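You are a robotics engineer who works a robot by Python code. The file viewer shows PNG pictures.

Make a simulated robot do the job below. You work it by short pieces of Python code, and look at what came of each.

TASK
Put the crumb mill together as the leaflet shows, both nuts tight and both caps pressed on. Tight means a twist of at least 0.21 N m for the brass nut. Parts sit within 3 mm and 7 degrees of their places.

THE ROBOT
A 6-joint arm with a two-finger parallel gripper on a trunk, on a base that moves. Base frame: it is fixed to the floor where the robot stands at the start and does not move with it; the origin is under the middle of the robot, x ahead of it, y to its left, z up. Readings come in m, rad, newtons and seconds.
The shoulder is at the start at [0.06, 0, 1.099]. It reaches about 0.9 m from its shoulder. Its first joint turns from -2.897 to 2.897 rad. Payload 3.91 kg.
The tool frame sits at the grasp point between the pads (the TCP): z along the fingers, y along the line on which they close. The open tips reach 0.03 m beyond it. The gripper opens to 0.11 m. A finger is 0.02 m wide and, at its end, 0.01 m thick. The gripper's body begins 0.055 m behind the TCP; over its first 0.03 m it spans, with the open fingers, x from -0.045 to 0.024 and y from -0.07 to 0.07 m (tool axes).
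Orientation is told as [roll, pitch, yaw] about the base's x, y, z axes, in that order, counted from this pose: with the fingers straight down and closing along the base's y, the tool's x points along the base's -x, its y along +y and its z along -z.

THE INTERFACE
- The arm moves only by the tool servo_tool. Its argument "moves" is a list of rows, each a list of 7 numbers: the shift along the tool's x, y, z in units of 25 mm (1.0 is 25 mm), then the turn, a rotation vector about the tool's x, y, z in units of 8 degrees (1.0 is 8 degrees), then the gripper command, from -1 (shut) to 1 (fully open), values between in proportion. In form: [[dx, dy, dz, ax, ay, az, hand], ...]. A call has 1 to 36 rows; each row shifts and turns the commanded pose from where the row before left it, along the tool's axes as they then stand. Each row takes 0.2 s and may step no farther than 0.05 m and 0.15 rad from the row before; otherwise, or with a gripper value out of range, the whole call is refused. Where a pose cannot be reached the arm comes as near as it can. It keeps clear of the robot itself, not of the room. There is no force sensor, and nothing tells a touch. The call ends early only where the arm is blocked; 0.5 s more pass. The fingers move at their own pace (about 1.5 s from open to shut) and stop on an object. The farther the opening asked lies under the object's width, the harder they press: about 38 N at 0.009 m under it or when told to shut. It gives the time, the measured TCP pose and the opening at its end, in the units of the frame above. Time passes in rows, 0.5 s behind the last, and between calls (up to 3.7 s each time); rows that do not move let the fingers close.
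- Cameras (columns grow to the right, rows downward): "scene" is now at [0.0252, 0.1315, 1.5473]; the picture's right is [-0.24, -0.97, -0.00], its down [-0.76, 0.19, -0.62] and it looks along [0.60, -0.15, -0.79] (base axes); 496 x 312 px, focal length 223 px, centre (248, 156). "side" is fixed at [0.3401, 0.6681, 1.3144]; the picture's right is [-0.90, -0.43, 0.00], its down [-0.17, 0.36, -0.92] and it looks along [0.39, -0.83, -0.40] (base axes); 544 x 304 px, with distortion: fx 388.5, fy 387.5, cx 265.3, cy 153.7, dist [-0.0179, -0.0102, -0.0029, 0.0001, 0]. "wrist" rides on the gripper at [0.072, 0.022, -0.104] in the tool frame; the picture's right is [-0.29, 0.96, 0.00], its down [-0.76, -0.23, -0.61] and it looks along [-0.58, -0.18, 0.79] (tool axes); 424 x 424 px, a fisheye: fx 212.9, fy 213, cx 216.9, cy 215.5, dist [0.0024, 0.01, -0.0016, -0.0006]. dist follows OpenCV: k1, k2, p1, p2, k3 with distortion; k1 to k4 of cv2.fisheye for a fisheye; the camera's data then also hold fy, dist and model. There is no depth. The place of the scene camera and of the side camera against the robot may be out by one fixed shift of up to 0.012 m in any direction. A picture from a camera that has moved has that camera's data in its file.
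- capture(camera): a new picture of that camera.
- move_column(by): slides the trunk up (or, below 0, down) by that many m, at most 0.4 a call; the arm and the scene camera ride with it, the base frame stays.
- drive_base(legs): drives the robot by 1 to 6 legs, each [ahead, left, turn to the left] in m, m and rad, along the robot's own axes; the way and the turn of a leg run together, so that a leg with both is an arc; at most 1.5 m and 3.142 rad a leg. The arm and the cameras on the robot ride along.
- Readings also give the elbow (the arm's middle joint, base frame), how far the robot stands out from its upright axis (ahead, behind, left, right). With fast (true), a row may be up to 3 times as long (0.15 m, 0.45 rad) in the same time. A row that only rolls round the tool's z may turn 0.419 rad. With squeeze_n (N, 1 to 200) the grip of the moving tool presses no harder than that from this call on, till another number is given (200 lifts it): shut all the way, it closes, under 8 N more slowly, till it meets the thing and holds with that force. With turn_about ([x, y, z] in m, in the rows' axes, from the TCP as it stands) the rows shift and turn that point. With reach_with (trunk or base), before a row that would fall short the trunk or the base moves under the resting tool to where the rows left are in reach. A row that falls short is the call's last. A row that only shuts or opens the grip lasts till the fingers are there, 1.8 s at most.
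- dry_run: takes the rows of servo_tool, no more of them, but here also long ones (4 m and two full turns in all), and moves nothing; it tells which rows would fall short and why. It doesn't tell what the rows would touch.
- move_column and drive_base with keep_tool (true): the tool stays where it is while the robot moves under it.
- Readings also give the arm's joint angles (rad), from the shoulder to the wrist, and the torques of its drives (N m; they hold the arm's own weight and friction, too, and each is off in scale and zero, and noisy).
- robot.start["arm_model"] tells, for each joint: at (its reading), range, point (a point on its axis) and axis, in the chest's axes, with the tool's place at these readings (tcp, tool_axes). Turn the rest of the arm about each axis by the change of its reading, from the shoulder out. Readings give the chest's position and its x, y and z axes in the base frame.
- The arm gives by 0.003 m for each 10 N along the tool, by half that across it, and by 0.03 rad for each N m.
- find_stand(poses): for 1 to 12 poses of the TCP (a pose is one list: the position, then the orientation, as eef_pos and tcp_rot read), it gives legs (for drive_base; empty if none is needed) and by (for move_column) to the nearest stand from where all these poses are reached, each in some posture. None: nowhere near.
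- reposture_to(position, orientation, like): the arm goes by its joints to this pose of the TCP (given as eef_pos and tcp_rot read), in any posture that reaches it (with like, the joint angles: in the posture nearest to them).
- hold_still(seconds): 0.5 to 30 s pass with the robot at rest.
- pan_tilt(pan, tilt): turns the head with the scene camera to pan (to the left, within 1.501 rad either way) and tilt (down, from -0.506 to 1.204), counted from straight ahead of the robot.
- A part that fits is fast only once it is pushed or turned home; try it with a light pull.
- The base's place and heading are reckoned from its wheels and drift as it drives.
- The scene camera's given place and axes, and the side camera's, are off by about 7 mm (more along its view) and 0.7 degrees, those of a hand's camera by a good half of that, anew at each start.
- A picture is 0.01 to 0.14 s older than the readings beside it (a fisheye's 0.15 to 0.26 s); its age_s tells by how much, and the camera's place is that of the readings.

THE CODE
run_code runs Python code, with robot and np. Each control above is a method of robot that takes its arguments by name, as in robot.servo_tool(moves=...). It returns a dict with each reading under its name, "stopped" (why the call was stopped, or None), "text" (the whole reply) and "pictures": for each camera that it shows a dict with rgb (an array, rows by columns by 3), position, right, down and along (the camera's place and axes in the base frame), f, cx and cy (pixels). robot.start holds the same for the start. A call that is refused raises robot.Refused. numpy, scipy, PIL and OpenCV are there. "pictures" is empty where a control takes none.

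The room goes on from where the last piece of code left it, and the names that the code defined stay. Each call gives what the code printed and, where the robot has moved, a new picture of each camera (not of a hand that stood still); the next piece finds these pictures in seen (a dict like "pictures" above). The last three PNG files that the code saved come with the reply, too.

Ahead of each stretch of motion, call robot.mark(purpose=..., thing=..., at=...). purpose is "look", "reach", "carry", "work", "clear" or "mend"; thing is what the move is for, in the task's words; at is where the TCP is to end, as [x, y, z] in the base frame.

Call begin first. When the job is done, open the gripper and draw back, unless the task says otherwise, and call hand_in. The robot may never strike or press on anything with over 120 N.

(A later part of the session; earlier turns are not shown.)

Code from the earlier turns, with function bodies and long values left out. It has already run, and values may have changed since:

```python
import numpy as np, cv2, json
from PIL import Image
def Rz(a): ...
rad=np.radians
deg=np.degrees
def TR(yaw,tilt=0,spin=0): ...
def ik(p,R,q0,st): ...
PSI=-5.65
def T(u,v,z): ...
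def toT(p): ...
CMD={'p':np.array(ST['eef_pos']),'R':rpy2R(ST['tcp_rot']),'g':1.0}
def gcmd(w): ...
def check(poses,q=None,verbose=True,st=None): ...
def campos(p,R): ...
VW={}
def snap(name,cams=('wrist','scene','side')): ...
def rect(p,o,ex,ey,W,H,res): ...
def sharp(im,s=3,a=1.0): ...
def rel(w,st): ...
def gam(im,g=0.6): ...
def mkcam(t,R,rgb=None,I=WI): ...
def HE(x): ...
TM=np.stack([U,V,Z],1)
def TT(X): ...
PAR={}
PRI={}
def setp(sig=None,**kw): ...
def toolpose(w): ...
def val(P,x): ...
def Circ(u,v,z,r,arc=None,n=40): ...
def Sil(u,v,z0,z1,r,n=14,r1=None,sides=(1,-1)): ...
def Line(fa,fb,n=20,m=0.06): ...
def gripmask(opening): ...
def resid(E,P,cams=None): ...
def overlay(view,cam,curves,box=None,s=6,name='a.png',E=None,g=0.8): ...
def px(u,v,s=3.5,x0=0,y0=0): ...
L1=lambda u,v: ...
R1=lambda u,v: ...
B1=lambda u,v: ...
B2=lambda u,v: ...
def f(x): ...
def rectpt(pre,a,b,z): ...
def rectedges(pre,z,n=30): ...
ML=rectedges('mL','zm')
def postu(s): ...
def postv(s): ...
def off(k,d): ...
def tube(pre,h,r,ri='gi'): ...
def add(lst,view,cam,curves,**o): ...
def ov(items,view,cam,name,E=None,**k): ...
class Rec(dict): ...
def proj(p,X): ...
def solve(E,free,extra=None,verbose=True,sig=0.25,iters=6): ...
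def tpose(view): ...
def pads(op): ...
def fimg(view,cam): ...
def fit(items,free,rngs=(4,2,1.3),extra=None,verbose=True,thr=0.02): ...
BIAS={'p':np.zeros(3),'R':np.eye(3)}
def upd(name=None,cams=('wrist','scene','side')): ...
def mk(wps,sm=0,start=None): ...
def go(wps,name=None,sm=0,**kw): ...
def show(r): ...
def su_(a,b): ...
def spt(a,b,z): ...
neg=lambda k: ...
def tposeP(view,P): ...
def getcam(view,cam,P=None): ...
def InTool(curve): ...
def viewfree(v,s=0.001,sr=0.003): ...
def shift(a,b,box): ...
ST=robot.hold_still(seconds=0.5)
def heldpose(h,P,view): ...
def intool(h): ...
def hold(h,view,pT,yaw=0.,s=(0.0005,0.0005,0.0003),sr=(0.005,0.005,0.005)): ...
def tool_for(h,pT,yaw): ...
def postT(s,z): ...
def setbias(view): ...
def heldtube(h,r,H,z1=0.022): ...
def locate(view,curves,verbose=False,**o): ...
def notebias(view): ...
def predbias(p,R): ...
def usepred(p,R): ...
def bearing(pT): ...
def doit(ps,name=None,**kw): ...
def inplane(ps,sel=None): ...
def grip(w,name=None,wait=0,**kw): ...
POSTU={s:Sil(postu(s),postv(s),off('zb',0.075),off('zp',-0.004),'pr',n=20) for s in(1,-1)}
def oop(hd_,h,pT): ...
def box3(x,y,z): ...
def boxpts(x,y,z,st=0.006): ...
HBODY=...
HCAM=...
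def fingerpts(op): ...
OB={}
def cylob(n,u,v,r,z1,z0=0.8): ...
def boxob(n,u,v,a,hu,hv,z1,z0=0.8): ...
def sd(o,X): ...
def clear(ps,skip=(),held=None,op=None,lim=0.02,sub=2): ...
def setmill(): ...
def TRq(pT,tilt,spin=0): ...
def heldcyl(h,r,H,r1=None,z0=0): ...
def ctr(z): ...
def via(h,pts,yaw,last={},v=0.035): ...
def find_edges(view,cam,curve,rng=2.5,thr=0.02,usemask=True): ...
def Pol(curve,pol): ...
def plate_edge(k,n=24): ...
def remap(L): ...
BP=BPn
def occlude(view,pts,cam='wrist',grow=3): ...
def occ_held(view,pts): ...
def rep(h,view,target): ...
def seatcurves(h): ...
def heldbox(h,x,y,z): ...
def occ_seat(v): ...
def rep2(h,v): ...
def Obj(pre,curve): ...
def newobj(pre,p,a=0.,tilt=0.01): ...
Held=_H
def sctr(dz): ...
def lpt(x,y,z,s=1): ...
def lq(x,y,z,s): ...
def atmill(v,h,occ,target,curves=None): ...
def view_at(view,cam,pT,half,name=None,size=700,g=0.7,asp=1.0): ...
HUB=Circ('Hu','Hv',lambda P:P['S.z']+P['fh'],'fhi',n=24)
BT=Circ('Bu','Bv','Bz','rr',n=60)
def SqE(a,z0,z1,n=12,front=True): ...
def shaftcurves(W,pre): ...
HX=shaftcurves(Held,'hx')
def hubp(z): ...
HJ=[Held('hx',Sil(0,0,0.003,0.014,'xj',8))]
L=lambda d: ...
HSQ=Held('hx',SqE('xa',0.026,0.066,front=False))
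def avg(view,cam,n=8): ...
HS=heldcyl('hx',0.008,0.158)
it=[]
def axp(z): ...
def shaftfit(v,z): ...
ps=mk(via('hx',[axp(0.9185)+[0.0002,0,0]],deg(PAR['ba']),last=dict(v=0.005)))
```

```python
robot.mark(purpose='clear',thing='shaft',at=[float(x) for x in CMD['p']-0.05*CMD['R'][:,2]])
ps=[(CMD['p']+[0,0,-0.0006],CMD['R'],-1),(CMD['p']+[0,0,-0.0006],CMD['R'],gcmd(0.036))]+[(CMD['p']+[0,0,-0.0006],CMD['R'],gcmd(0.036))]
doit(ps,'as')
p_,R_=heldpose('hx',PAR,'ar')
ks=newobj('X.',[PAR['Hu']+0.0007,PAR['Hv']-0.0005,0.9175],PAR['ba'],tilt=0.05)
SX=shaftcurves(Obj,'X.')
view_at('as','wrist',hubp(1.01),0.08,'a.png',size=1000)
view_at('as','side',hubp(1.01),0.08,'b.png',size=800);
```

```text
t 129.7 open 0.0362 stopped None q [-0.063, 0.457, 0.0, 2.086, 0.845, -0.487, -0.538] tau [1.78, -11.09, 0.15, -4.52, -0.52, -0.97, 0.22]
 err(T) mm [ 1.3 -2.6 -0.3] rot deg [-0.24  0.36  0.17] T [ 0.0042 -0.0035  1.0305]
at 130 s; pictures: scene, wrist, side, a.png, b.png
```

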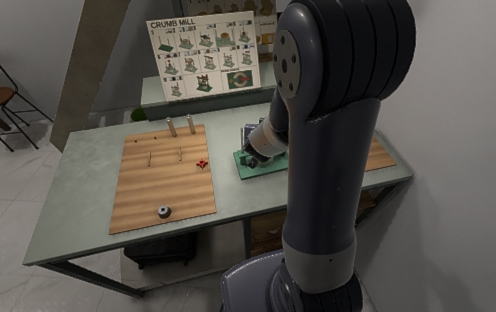

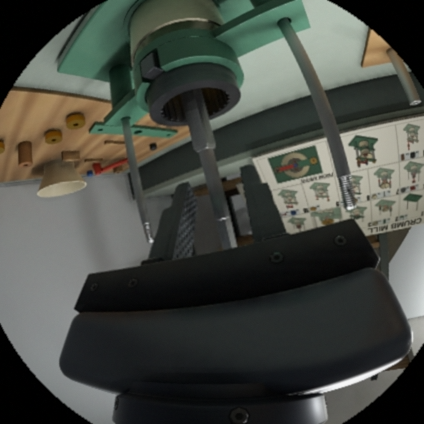

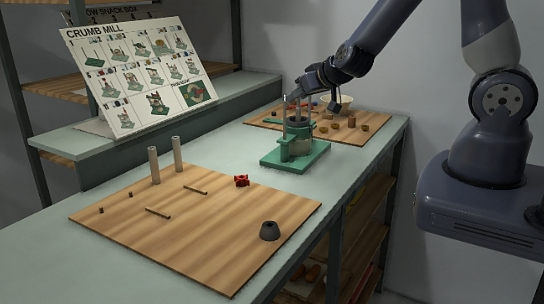

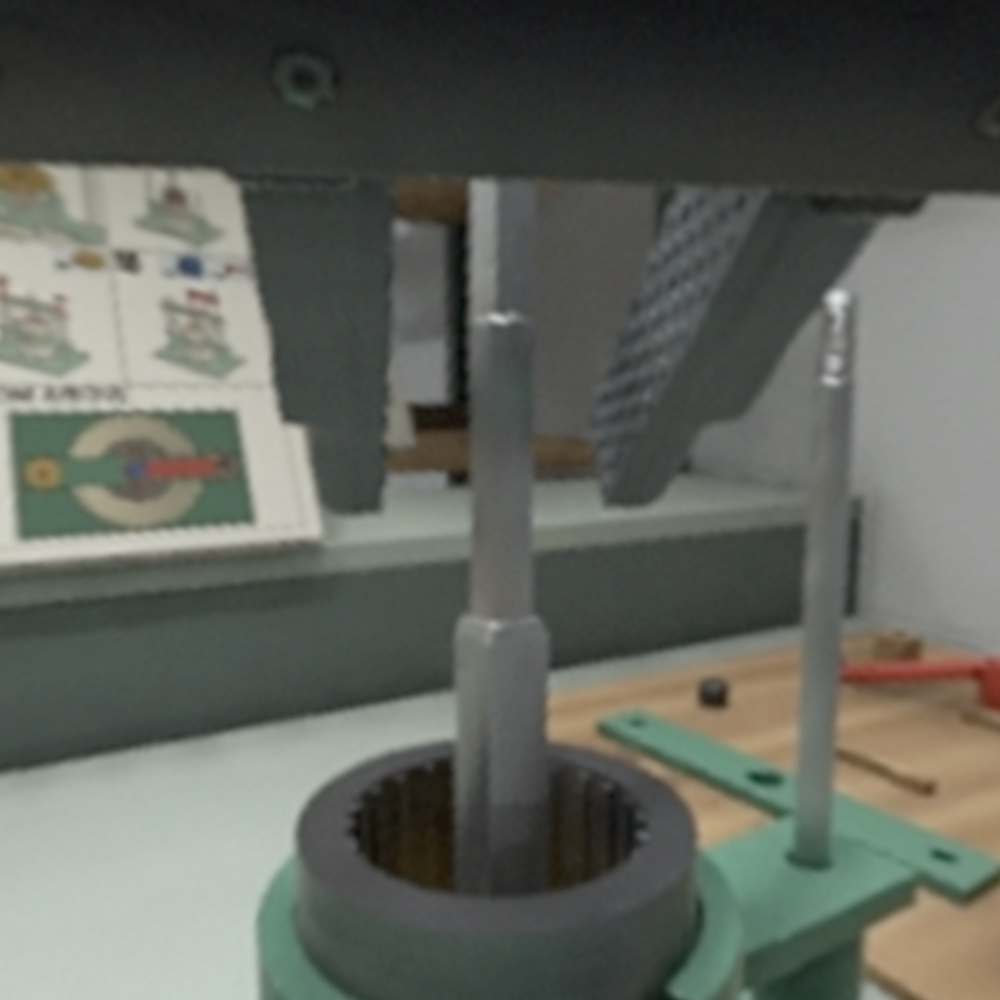

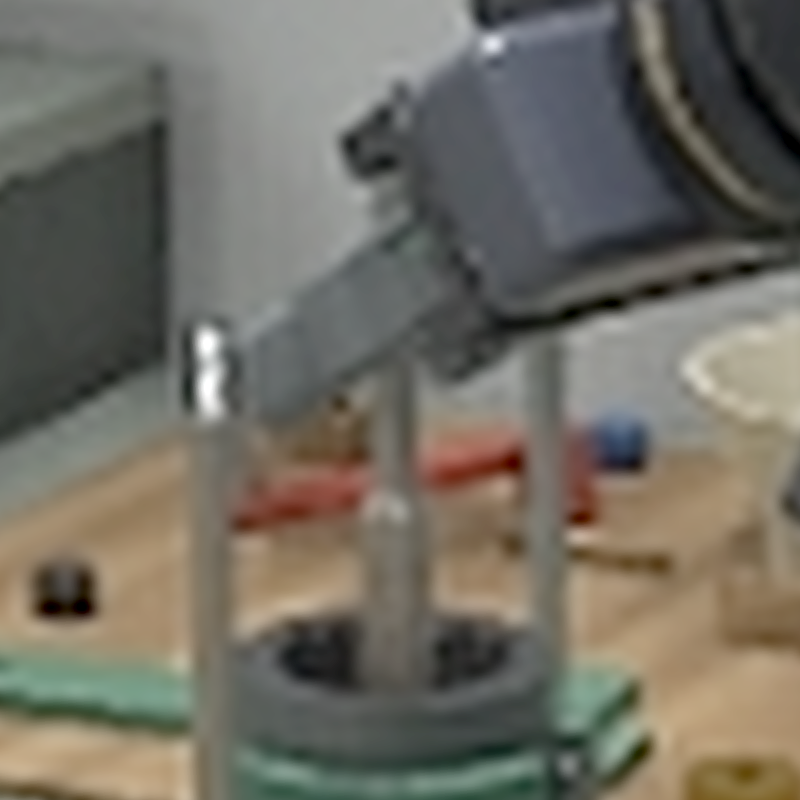

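```python
VW['as'].pop('occ_wrist',None)
it=[];add(it,'as','wrist',L(POSTU)+[BT]+[BP['far']]+[SX['sq'],SX['rnd'],SX['sq2']])
add(it,'as','side',[Obj('X.',SqE('xa',0.045,0.068,8,front=False)),Obj('X.',Sil(0,0,0.078,0.092,'xr',6))],w=1)
PRI['X.u']=(PAR['X.u'],0.0005);PRI['X.v']=(PAR['X.v'],0.0005)
E=fit(it,viewfree('as',0.002,0.003)+['X.u','X.v','X.a','X.rx','X.ry'],rngs=(3,2,1.3))
print(HCAM.min(0),HCAM.max(0),HBODY.min(0),HBODY.max(0),OB['table'])
ims=[view_at(v,'wrist',[-0.1165,0.369,PAR['zm']+0.015],0.035,size=450,g=0.5) for v in('aa','ab','ag','ah','q','r')]
Image.fromarray(np.concatenate([np.concatenate(ims[:3],1),np.concatenate(ims[3:],1)],0)).save('a.png')
ims=[view_at(v,'wrist',[0.0477,0.2255,PAR['zm']+0.012],0.035,size=450,g=0.7) for v in('h','k','aa','ab','r','q')]
Image.fromarray(np.concatenate([np.concatenate(ims[:3],1),np.concatenate(ims[3:],1)],0)).save('b.png')
for v in('aa','ab','ag','ah','q','r','h','k'): print(v,getcam(v,'wrist')['T'].round(3))
```

```text
as.du=0.86(0.20)  as.dv=-0.48(0.10)  as.dz=-0.12(0.14)  as.ru=0.08(1.41)  as.rv=1.67(1.71)  as.rz=-0.00(2.12)  X.u=14.20(0.41)  X.v=-6.33(0.27)  X.a=32.90(11.22)  X.rx=9.78(4.30)  X.ry=9.80(6.95)
 res px: {'as:wr': (192, 0.19), 'as:si': (28, 0.33)}
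[ 0.04    0.0042 -0.155 ] [ 0.1037  0.0449 -0.0938] [-0.048 -0.07  -0.25 ] [ 0.046  0.07  -0.055] ('b', 0.1, 0, 0, 0.31, 0.8, 0.8, np.float64(0.8470555873023078))
aa [-0.038  0.342  1.   ]
ab [-0.034  0.341  0.989]
ag [-0.166  0.46   1.025]
ah [-0.164  0.457  1.002]
q [-0.132  0.218  1.06 ]
r [-0.132  0.22   1.003]
h [-0.122  0.085  1.13 ]
k [-0.123  0.086  0.935]
at 130 s; pictures: a.png, b.png
```

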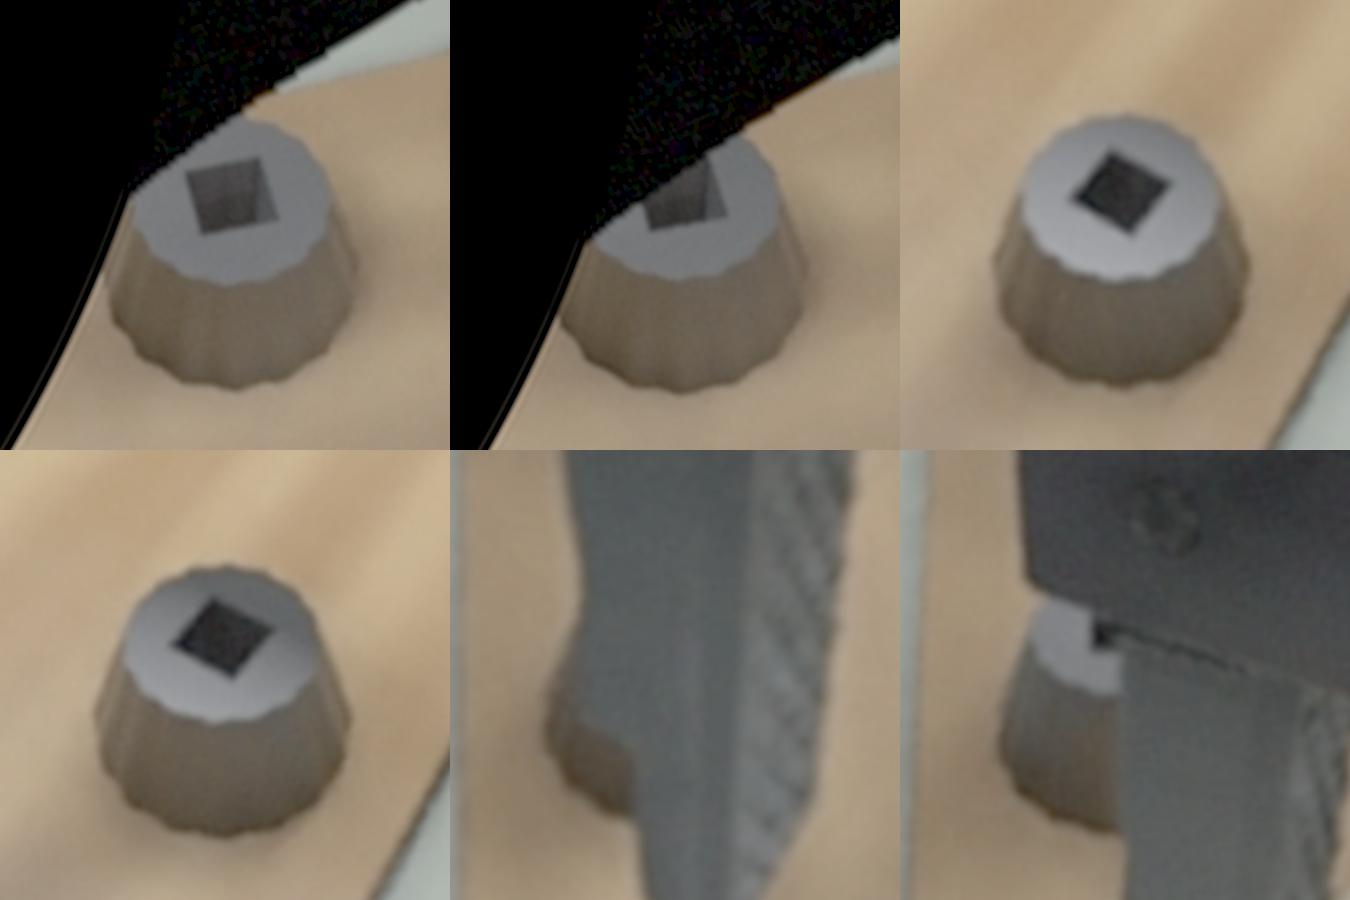

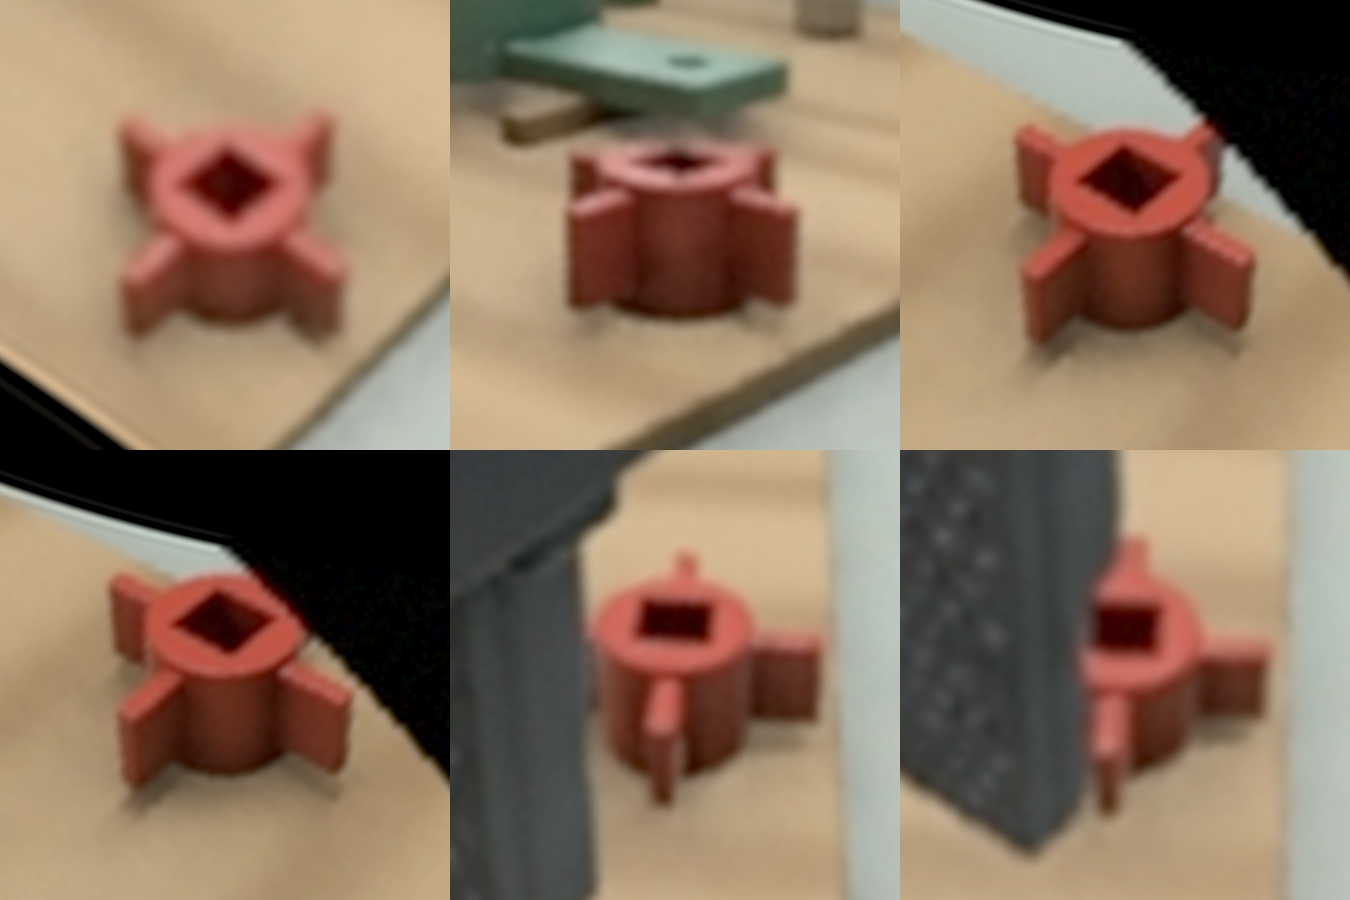

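```python
def Sq(z,a,n=5,m=0.2):
    "square (half width a) at height z around the origin, counter-clockwise"
    def f(P,c):
        h=val(P,a);zz=val(P,z);s=np.linspace(-1+2*m,1-2*m,n)*h;X=[];Tn=[]
        for k in range(4):
            R=Rz(k*np.pi/2);X.append(np.c_[h+0*s,s,zz+0*s]@R.T);Tn.append(np.tile(R[:,1],(n,1)))
        return np.concatenate(X),np.concatenate(Tn)
    return f
newobj('C.',[-0.1165,0.369,PAR['zm']],rad(-10));setp(Ch=0.026,Cr0=0.020,Cr1=0.0155,Ca=0.006)
def conecurves(W,pre): return dict(top=W(pre,Circ(0,0,'Ch','Cr1')),sq=W(pre,Sq('Ch','Ca')),bot=W(pre,Circ(0,0,0,'Cr0','near')))
CC=conecurves(Obj,'C.')
overlay('ah','wrist',L(CC),name='a.png');overlay('aa','wrist',L(CC),name='b.png');
newobj('R.',[0.0477,0.2255,PAR['zm']],rad(-5));setp(Rh=0.022,Rr=0.0125,Ra=0.006,Rb=0.023,Rt=0.002,Rz1=0.020,Rz0=0.004)
def Blade(k):
    def f(P,c):
        R=Rz(k*np.pi/2);e=R.T@c['T'];s=1 if e[1]>0 else -1;r=np.linspace(P['Rr']+0.002,P['Rb']-0.0015,5);zs=np.linspace(P['Rz0']+0.003,P['Rz1']-0.003,5)
        X=[np.c_[r,-s*P['Rt']+0*r,P['Rz1']+0*r]];Tn=[np.tile([1.,0,0],(5,1))]
        if e[0]>-0.02:
            X.append(np.c_[r,s*P['Rt']+0*r,P['Rz0']+0*r]);Tn.append(np.tile([1.,0,0],(5,1)))
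            X.append(np.c_[P['Rb']+0*zs,(-s if e[0]>P['Rb'] else s)*P['Rt']+0*zs,zs]);Tn.append(np.tile([0,0,1.],(5,1)))
        else:
            X.append(np.c_[r,-s*P['Rt']+0*r,P['Rz1']+0*r]);Tn.append(np.tile([1.,0,0],(5,1)))
            X.append(np.c_[P['Rb']+0*zs,s*P['Rt']+0*zs,zs]);Tn.append(np.tile([0,0,1.],(5,1)))
        return np.concatenate(X)@R.T,np.concatenate(Tn)@R.T
    return f
def starcurves(W,pre): 
    d=dict(top=W(pre,Circ(0,0,'Rh','Rr')),sq=W(pre,Sq('Rh','Ra')));d.update({'b%d'%k:W(pre,Blade(k)) for k in range(4)});return d
RC=starcurves(Obj,'R.')
overlay('aa','wrist',L(RC),name='c.png');
```

```text
at 130 s; pictures: a.png, b.png, c.png
```

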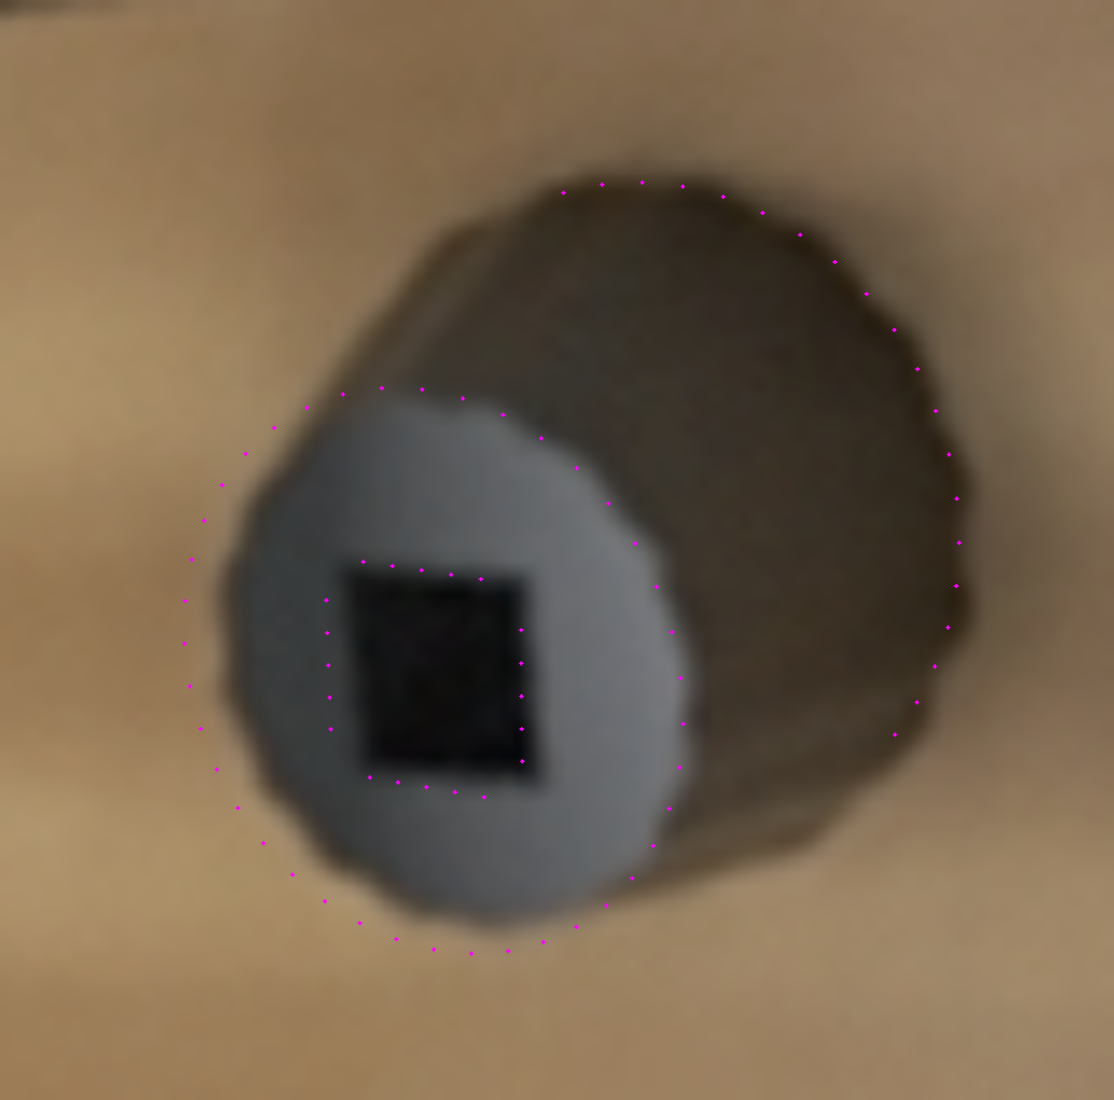

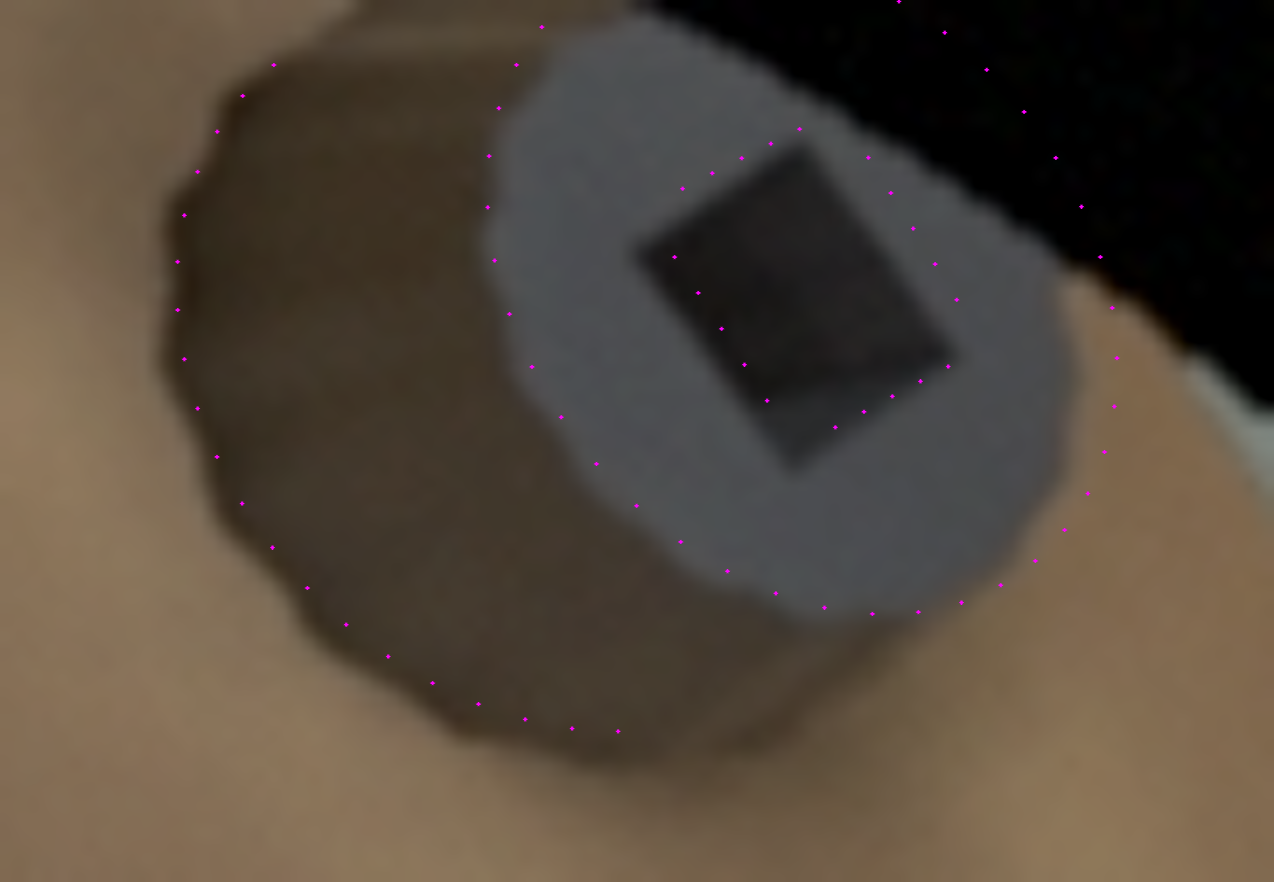

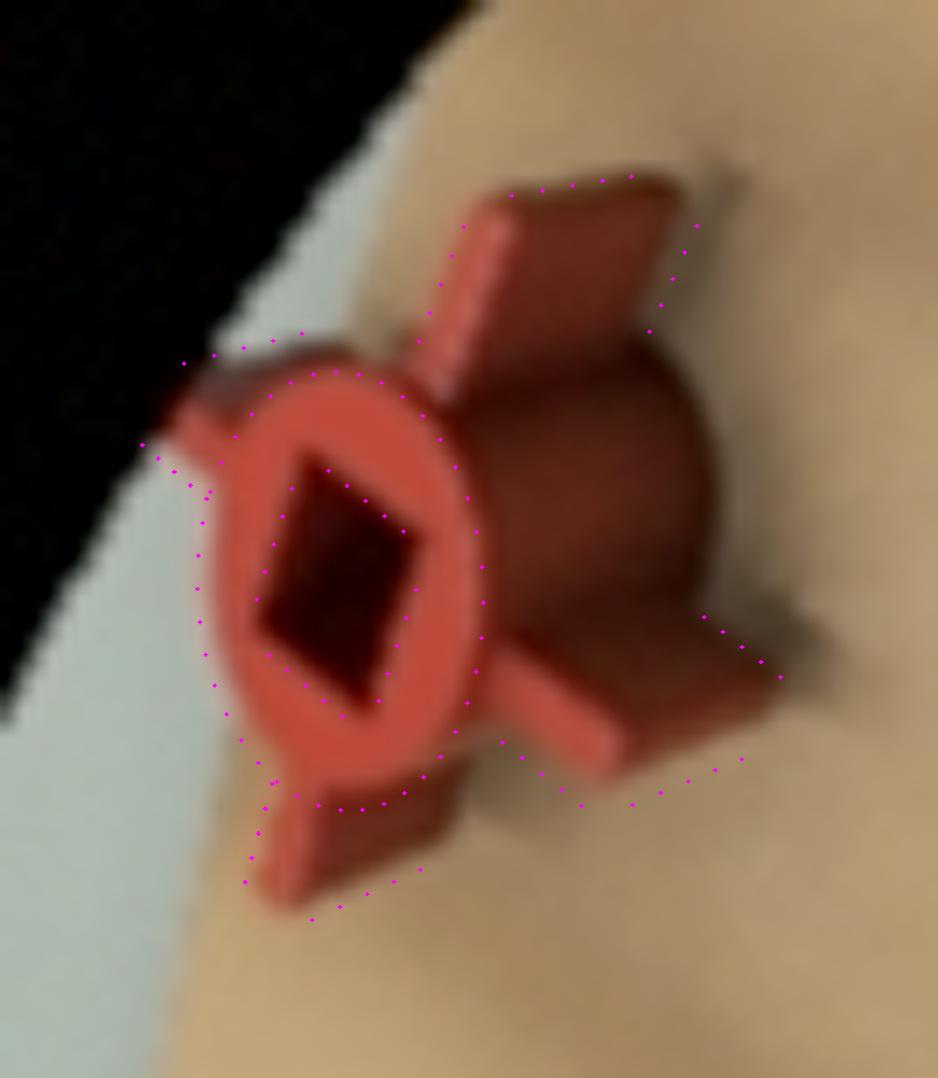

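```python
for v in('aa','ab','ag','ah','h','k'): VW[v].pop('occ_wrist',None)
setp(Ch=0.0245,Cr1=0.0148);PAR['C.a']=rad(-6)
it=[]
for v in('ag','ah'): add(it,v,'wrist',L(CC))
add(it,'aa','wrist',[CC['sq'],CC['bot']])
E=fit(it,['C.u','C.v','C.a','Ch','Cr0','Cr1','Ca'],rngs=(4,2.5,1.5))
ov(it,'ah','wrist','a.png',E);ov(it,'aa','wrist','b.png',E)
it=[]
for v in('aa','ab','h','k'): add(it,v,'wrist',L(RC) if v!='k' else [RC['b2'],RC['b3']])
add(it,'r','wrist',[RC['top'],RC['sq'],RC['b3']])
E=fit(it,['R.u','R.v','R.a','Rh','Rr','Ra','Rb','Rt','Rz0','Rz1'],rngs=(3,2,1.3))
ov(it,'aa','wrist','c.png',E)
```

```text
C.u=-116.02(0.05)  C.v=369.40(0.06)  C.a=-99.60(14.61)  Ch=24.52(0.11)  Cr0=21.08(0.06)  Cr1=14.61(0.07)  Ca=6.11(0.06)
 res px: {'ag:wr': (80, 0.2), 'ah:wr': (79, 0.28), 'aa:wr': (35, 0.58)}
R.u=47.97(0.06)  R.v=225.05(0.05)  R.a=-59.11(2.64)  Rh=22.15(0.08)  Rr=11.65(0.07)  Ra=5.99(0.07)  Rb=22.68(0.11)  Rt=1.60(0.13)  Rz0=4.28(0.15)  Rz1=19.81(0.17)
 res px: {'aa:wr': (98, 0.95), 'ab:wr': (74, 0.35), 'h:wr': (110, 0.3), 'k:wr': (30, 0.31), 'r:wr': (48, 0.13)}
at 130 s; pictures: a.png, b.png, c.png
```

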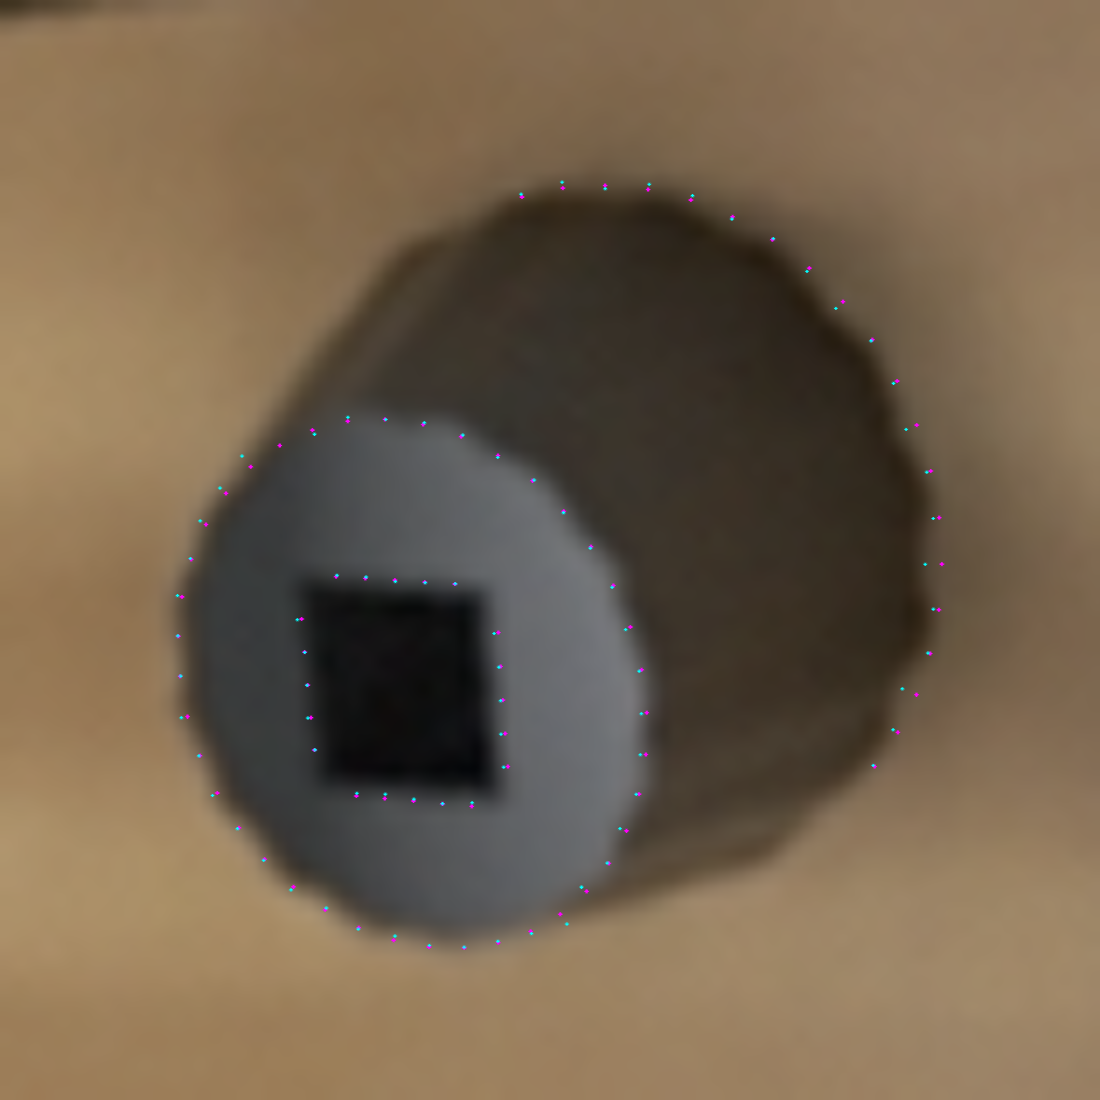

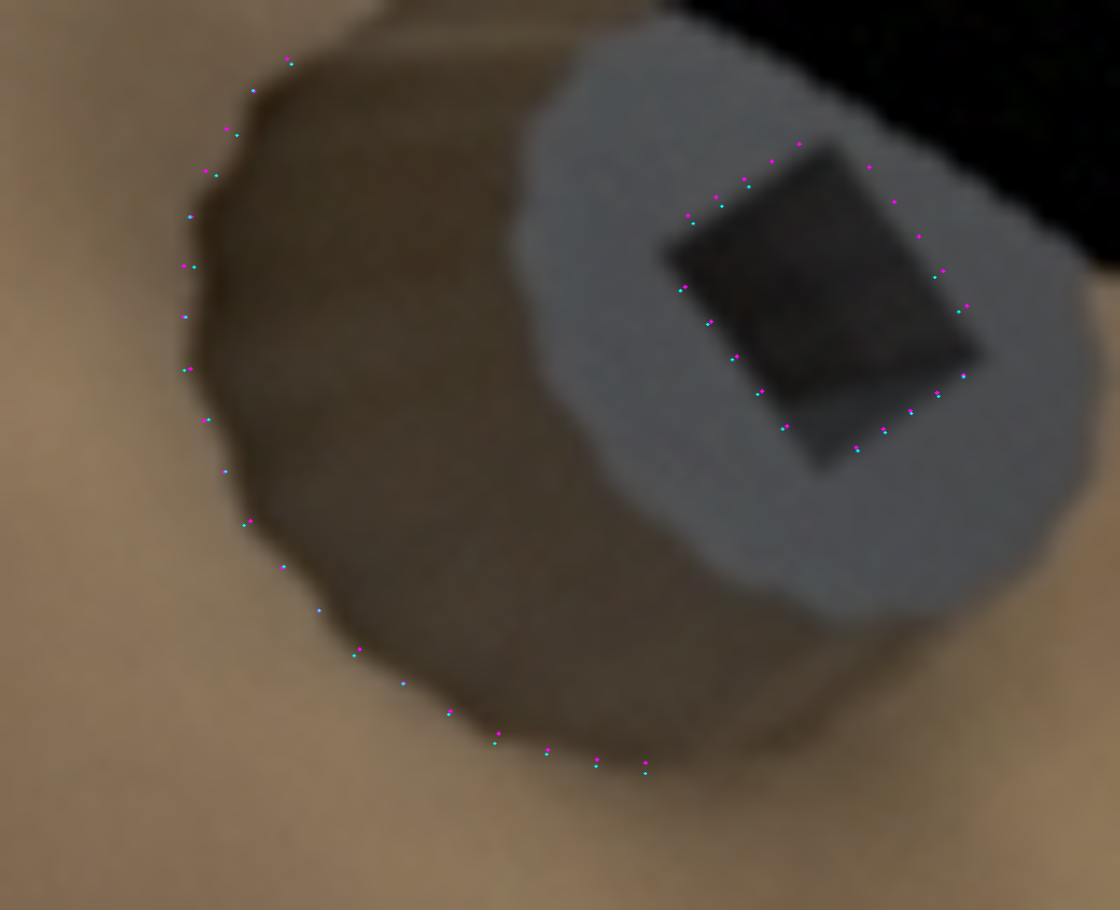

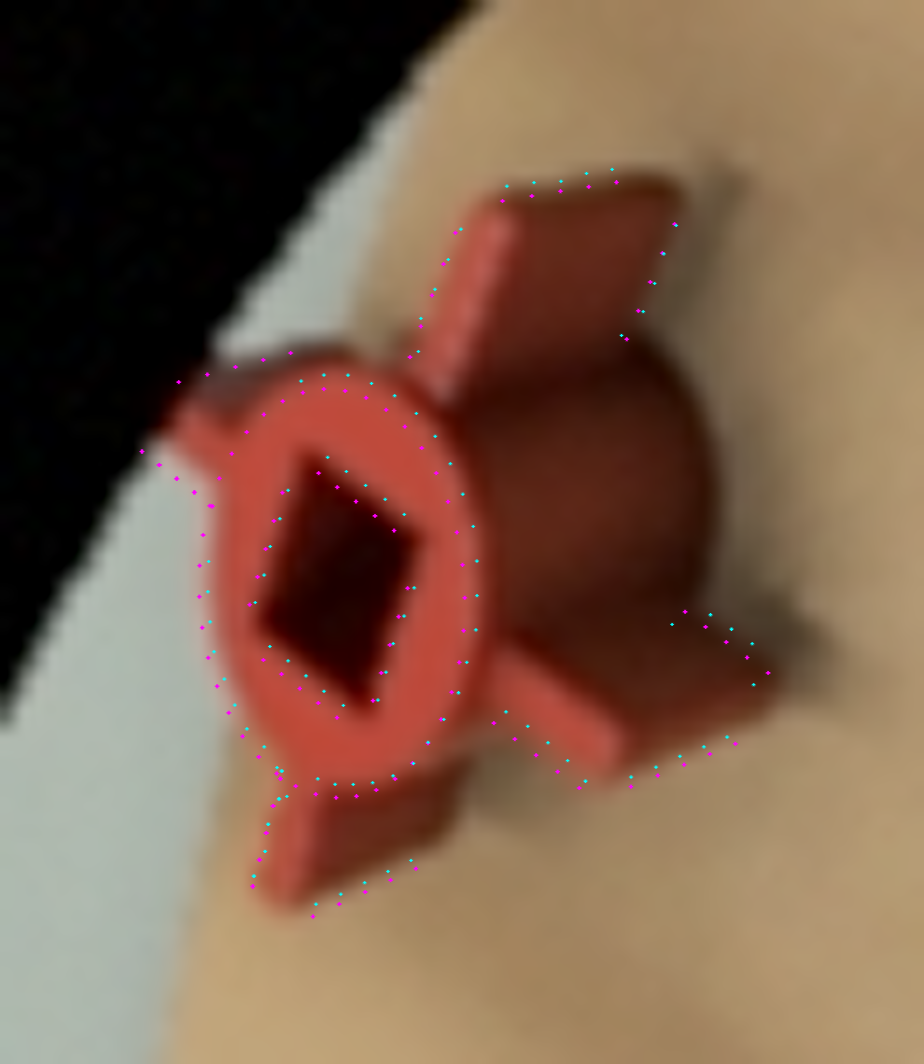

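```python
cylob('shaft',PAR['X.u']+0.0005,PAR['X.v']-0.0005,0.006,1.0755)
TC=50
def tgrasp(pT,head,tilt,z0,hz):
    "tool pose for an upright thing at pT: its axis crosses the tool's z at z0, the finger's lowest corner is hz above pT"
    R=TR(PSI+head,tilt);zt=TM.T@R[:,2];t=rad(tilt)
    p=np.array(pT,float)-z0*zt;p[2]=pT[2]+hz+0.01*np.sin(t)+0.03*np.cos(t);return TT(p),R
pc=np.array([PAR['C.u'],PAR['C.v'],PAR['zm']])
pg,Rg=tgrasp(pc,deg(PAR['C.a']),TC,0.015,0.012)
BIAS.update(p=TM@np.array([0.0,-0.001,0.0]))
pre=pg-0.04*Rg[:,2]+[0,0,0.008]
z_=CMD['R'][:,2]
wps=[dict(p=CMD['p']+BIAS['p']-0.045*z_,w=0.045,ease=False,v=0.025),
     dict(p=T(-0.085,0.075,1.05),R=TR(PSI-15,54),ease=False,w=0.06),
     dict(p=T(-0.135,0.25,0.975),R=TR(PSI-8,TC),ease=False,v=0.045),
     dict(p=pre,R=Rg,v=0.04,wait=2)]
ps=mk(wps,sm=2);qs=check(ps);clear(ps)
print(qs[::2].round(2))
p2=mk([dict(p=pg,R=Rg,v=0.02)],start=dict(p=ps[-1][0],R=ps[-1][1],g=ps[-1][2]));q2=check(p2,q=qs[-1]);clear(ps+p2)
# at the mill
pm=[tgrasp([PAR['X.u'],PAR['X.v'],z],deg(PAR['X.a']),TC,0.015,0.012) for z in np.linspace(1.085,0.9465,10)]
q=np.array(ST['joint angles'])
for p,R in pm[::-1]:
    q,e=ik(p,R,q,ST);print(toT(p).round(3),q.round(2),round(e,4))
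sv=dict(CMD);CMD.update(p=pm[0][0],R=pm[0][1]);clear([(p,R,0) for p,R in pm],op=0.035);CMD.update(sv)
```

```text
rows 17 worst ik err 0.0000 q end [-1.19  0.84  0.    1.84  1.71 -0.84 -0.62] min [-1.19  0.25  0.    1.84  0.91 -0.84 -0.69] max [-0.1   0.84  0.    2.3   1.71 -0.49 -0.57] max dq 0.13
 clear mm: {'fing-shaft': (15.4, 0), 'fing-postL': (18.7, 2)}
[[-0.1   0.39  0.    2.13  0.91 -0.49 -0.58]
 [-0.2   0.29  0.    2.22  1.05 -0.5  -0.67]
 [-0.37  0.25  0.    2.29  1.17 -0.55 -0.69]
 [-0.63  0.35  0.    2.28  1.31 -0.66 -0.64]
 [-0.86  0.49  0.    2.21  1.44 -0.73 -0.58]
 [-1.01  0.61  0.    2.1   1.54 -0.77 -0.57]
 [-1.12  0.73  0.    1.97  1.63 -0.81 -0.58]
 [-1.18  0.82  0.    1.86  1.69 -0.83 -0.61]
 [-1.19  0.84  0.    1.84  1.71 -0.84 -0.62]]
rows 3 worst ik err 0.0000 q end [-1.12  0.94  0.    1.79  1.59 -0.8  -0.55] min [-1.17  0.87  0.    1.79  1.59 -0.83 -0.6 ] max [-1.12  0.94  0.    1.83  1.67 -0.8  -0.55] max dq 0.05
 clear mm: {'fing-cone': (7.6, 19), 'fing-table': (13.3, 19), 'fing-shaft': (15.4, 0), 'fing-postL': (18.7, 2)}
[ 0.003 -0.007  0.985] [ 0.18  0.55  0.    2.08 -0.45 -0.39  0.28] 0.0
[ 0.003 -0.007  1.001] [ 0.18  0.51  0.    2.07 -0.51 -0.34  0.35] 0.0
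[ 0.003 -0.007  1.016] [ 0.18  0.46  0.    2.07 -0.6  -0.29  0.44] 0.0
[ 0.003 -0.007  1.032] [ 0.18  0.41  0.    2.06 -0.72 -0.25  0.56] 0.0
[ 0.003 -0.007  1.047] [ 0.18  0.37  0.    2.05 -0.88 -0.21  0.73] 0.0
[ 0.003 -0.007  1.062] [ 0.18  0.33  0.    2.03 -1.11 -0.18  0.97] 0.0
[ 0.003 -0.007  1.078] [ 0.18  0.29  0.    2.02 -1.41 -0.17  1.27] 0.0
[ 0.003 -0.007  1.093] [ 0.18  0.25  0.    2.   -1.74 -0.17  1.6 ] 0.0
[ 0.003 -0.007  1.109] [ 0.18  0.22  0.    1.98 -2.03 -0.18  1.9 ] 0.0
[ 0.003 -0.007  1.124] [ 0.18  0.19  0.    1.96 -2.26 -0.21  2.13] 0.0
 clear mm: {'fing-burr': (1.5, 9), 'fing-shaft': (11.0, 2), 'fing-seat': (15.5, 9)}
at 130 s; pictures: none, as the robot has not moved
```

```python
robot.mark(purpose='reach',thing='cone',at=[float(x) for x in pg])
doit(ps,'at')
view_at('at','wrist',pc+[0,0,0.012],0.05,'a.png',size=800,g=0.6)
overlay('at','wrist',L(CC)+L(ML)+L(RC),name='b.png');
```

```text
t 133.9 open 0.0603 stopped None q [-1.196, 0.834, 0.0, 1.847, 1.705, -0.843, -0.618] tau [2.2, -15.95, 0.25, -2.84, -0.76, -0.79, 0.21]
 err(T) mm [-2.5 -2.8 -1.3] rot deg [-0.5  -0.04 -0.03] T [-0.1605  0.3718  0.9197]
at 134 s; pictures: scene, wrist, side, a.png, b.png
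```

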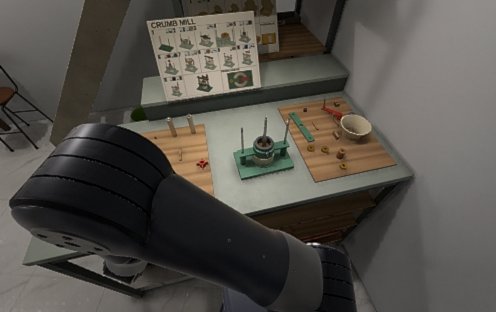

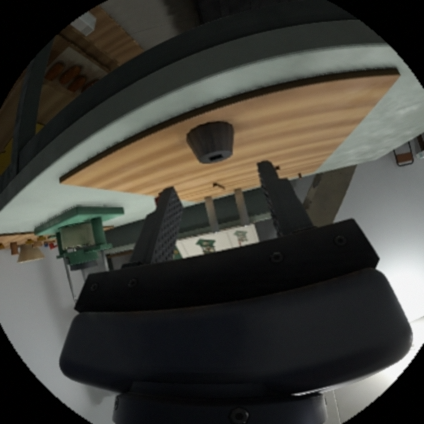

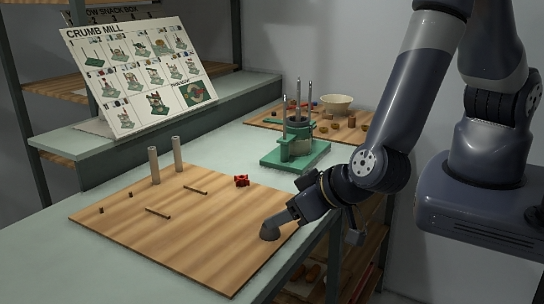

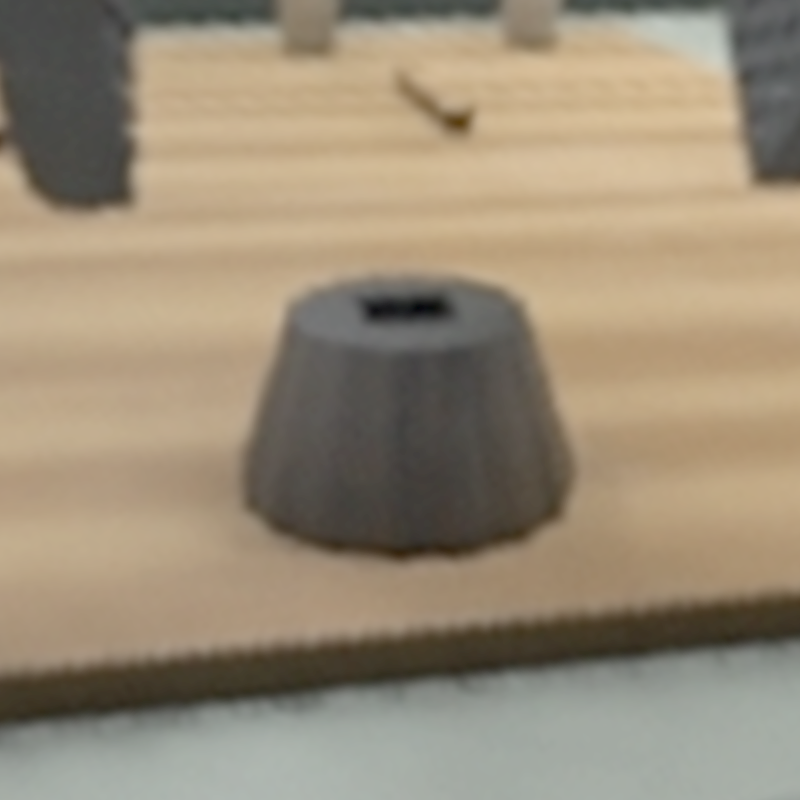

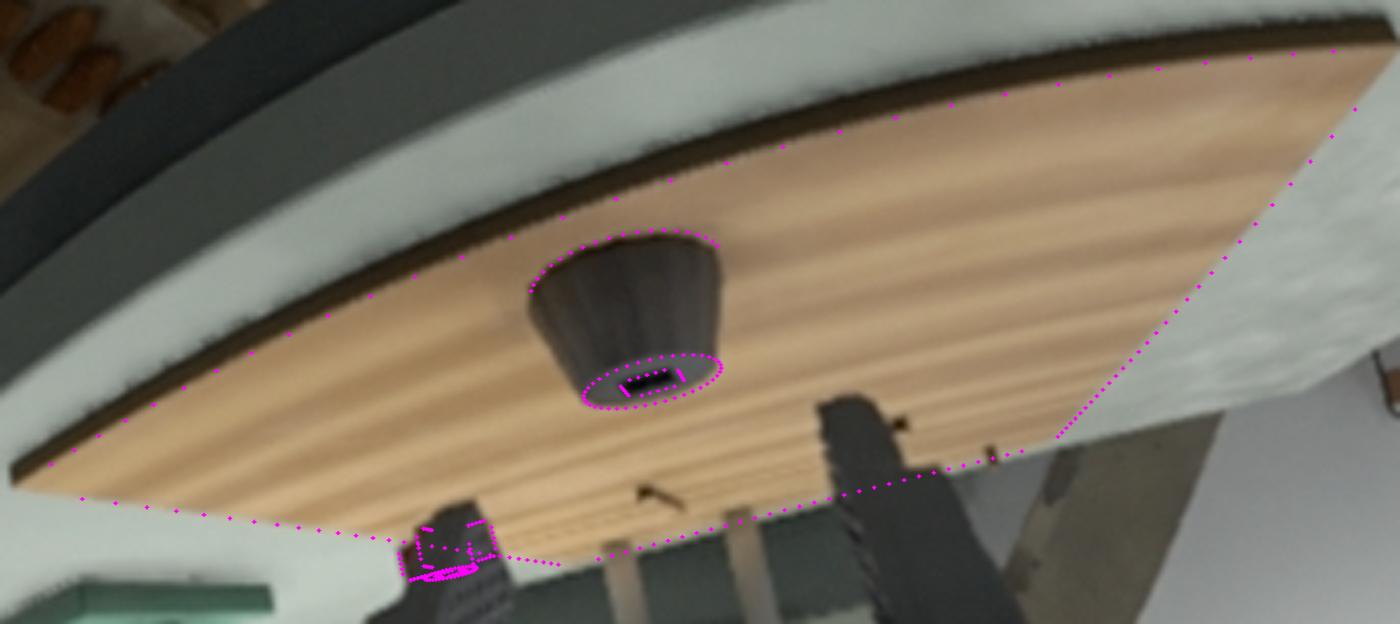

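```python
def ConeSil(z0=0.004,z1=0.021,n=8):
    def f(P,c):
        zs=np.linspace(z0,z1,n);r=P['Cr0']+(P['Cr1']-P['Cr0'])*zs/P['Ch'];e=c['T'];za=P['Cr0']*P['Ch']/(P['Cr0']-P['Cr1']);k=P['Cr0']/za
        a0=np.arctan2(e[1],e[0]);da=np.arccos(np.clip(k*(za-e[2])/np.hypot(e[0],e[1]),-1,1));X=[];Tn=[]
        for s in(1,-1):
            a=a0+s*da;X.append(np.c_[r*np.cos(a),r*np.sin(a),zs]);t=np.array([-k*np.cos(a),-k*np.sin(a),1]);Tn.append(np.tile(t/np.linalg.norm(t),(n,1)))
        return np.concatenate(X),np.concatenate(Tn)
    return f
CC['sil']=Obj('C.',ConeSil())
print(ML.keys())
it,E=locate('at',L(CC)+[ML[k] for k in ML if k!='far'])
setbias('at');ov(it,'at','wrist','a.png',E)
it=[];add(it,'at','side',[Obj('X.',SqE('xa',0.045,0.068,8,front=False)),Obj('X.',Sil(0,0,0.078,0.118,'xr')),Obj('X.',SqE('xb',0.125,0.142,6,front=False))],w=1)
add(it,'at','scene',[Obj('X.',Sil(0,0,0.078,0.118,'xr')),Obj('X.',SqE('xb',0.125,0.142,6,front=False))],w=0.5)
add(it,'as','wrist',[SX['sq'],SX['rnd'],SX['sq2']])
E=fit(it,['X.u','X.v','X.a','X.rx','X.ry'],rngs=(2,1.3));ov(it,'at','side','b.png',E)
```

```text
dict_keys(['far', 'near', 'left', 'right'])
at.du=-0.31(0.24)  at.dv=0.96(0.13)  at.dz=0.40(0.15)  at.ru=-0.47(0.57)  at.rv=-1.04(0.95)  at.rz=-2.14(1.07)
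 res px: {'at:wr': (172, 0.24)}
 bias at [-2.64 -1.26 -1.75] [-0.42 -0.11 -0.01]
X.u=14.37(0.38)  X.v=-6.38(0.24)  X.a=33.43(11.15)  X.rx=7.06(2.67)  X.ry=4.24(4.20)
 res px: {'at:si': (56, 0.28), 'at:sc': (40, 0.22), 'as:wr': (65, 0.19)}
at 134 s; pictures: a.png, b.png
```

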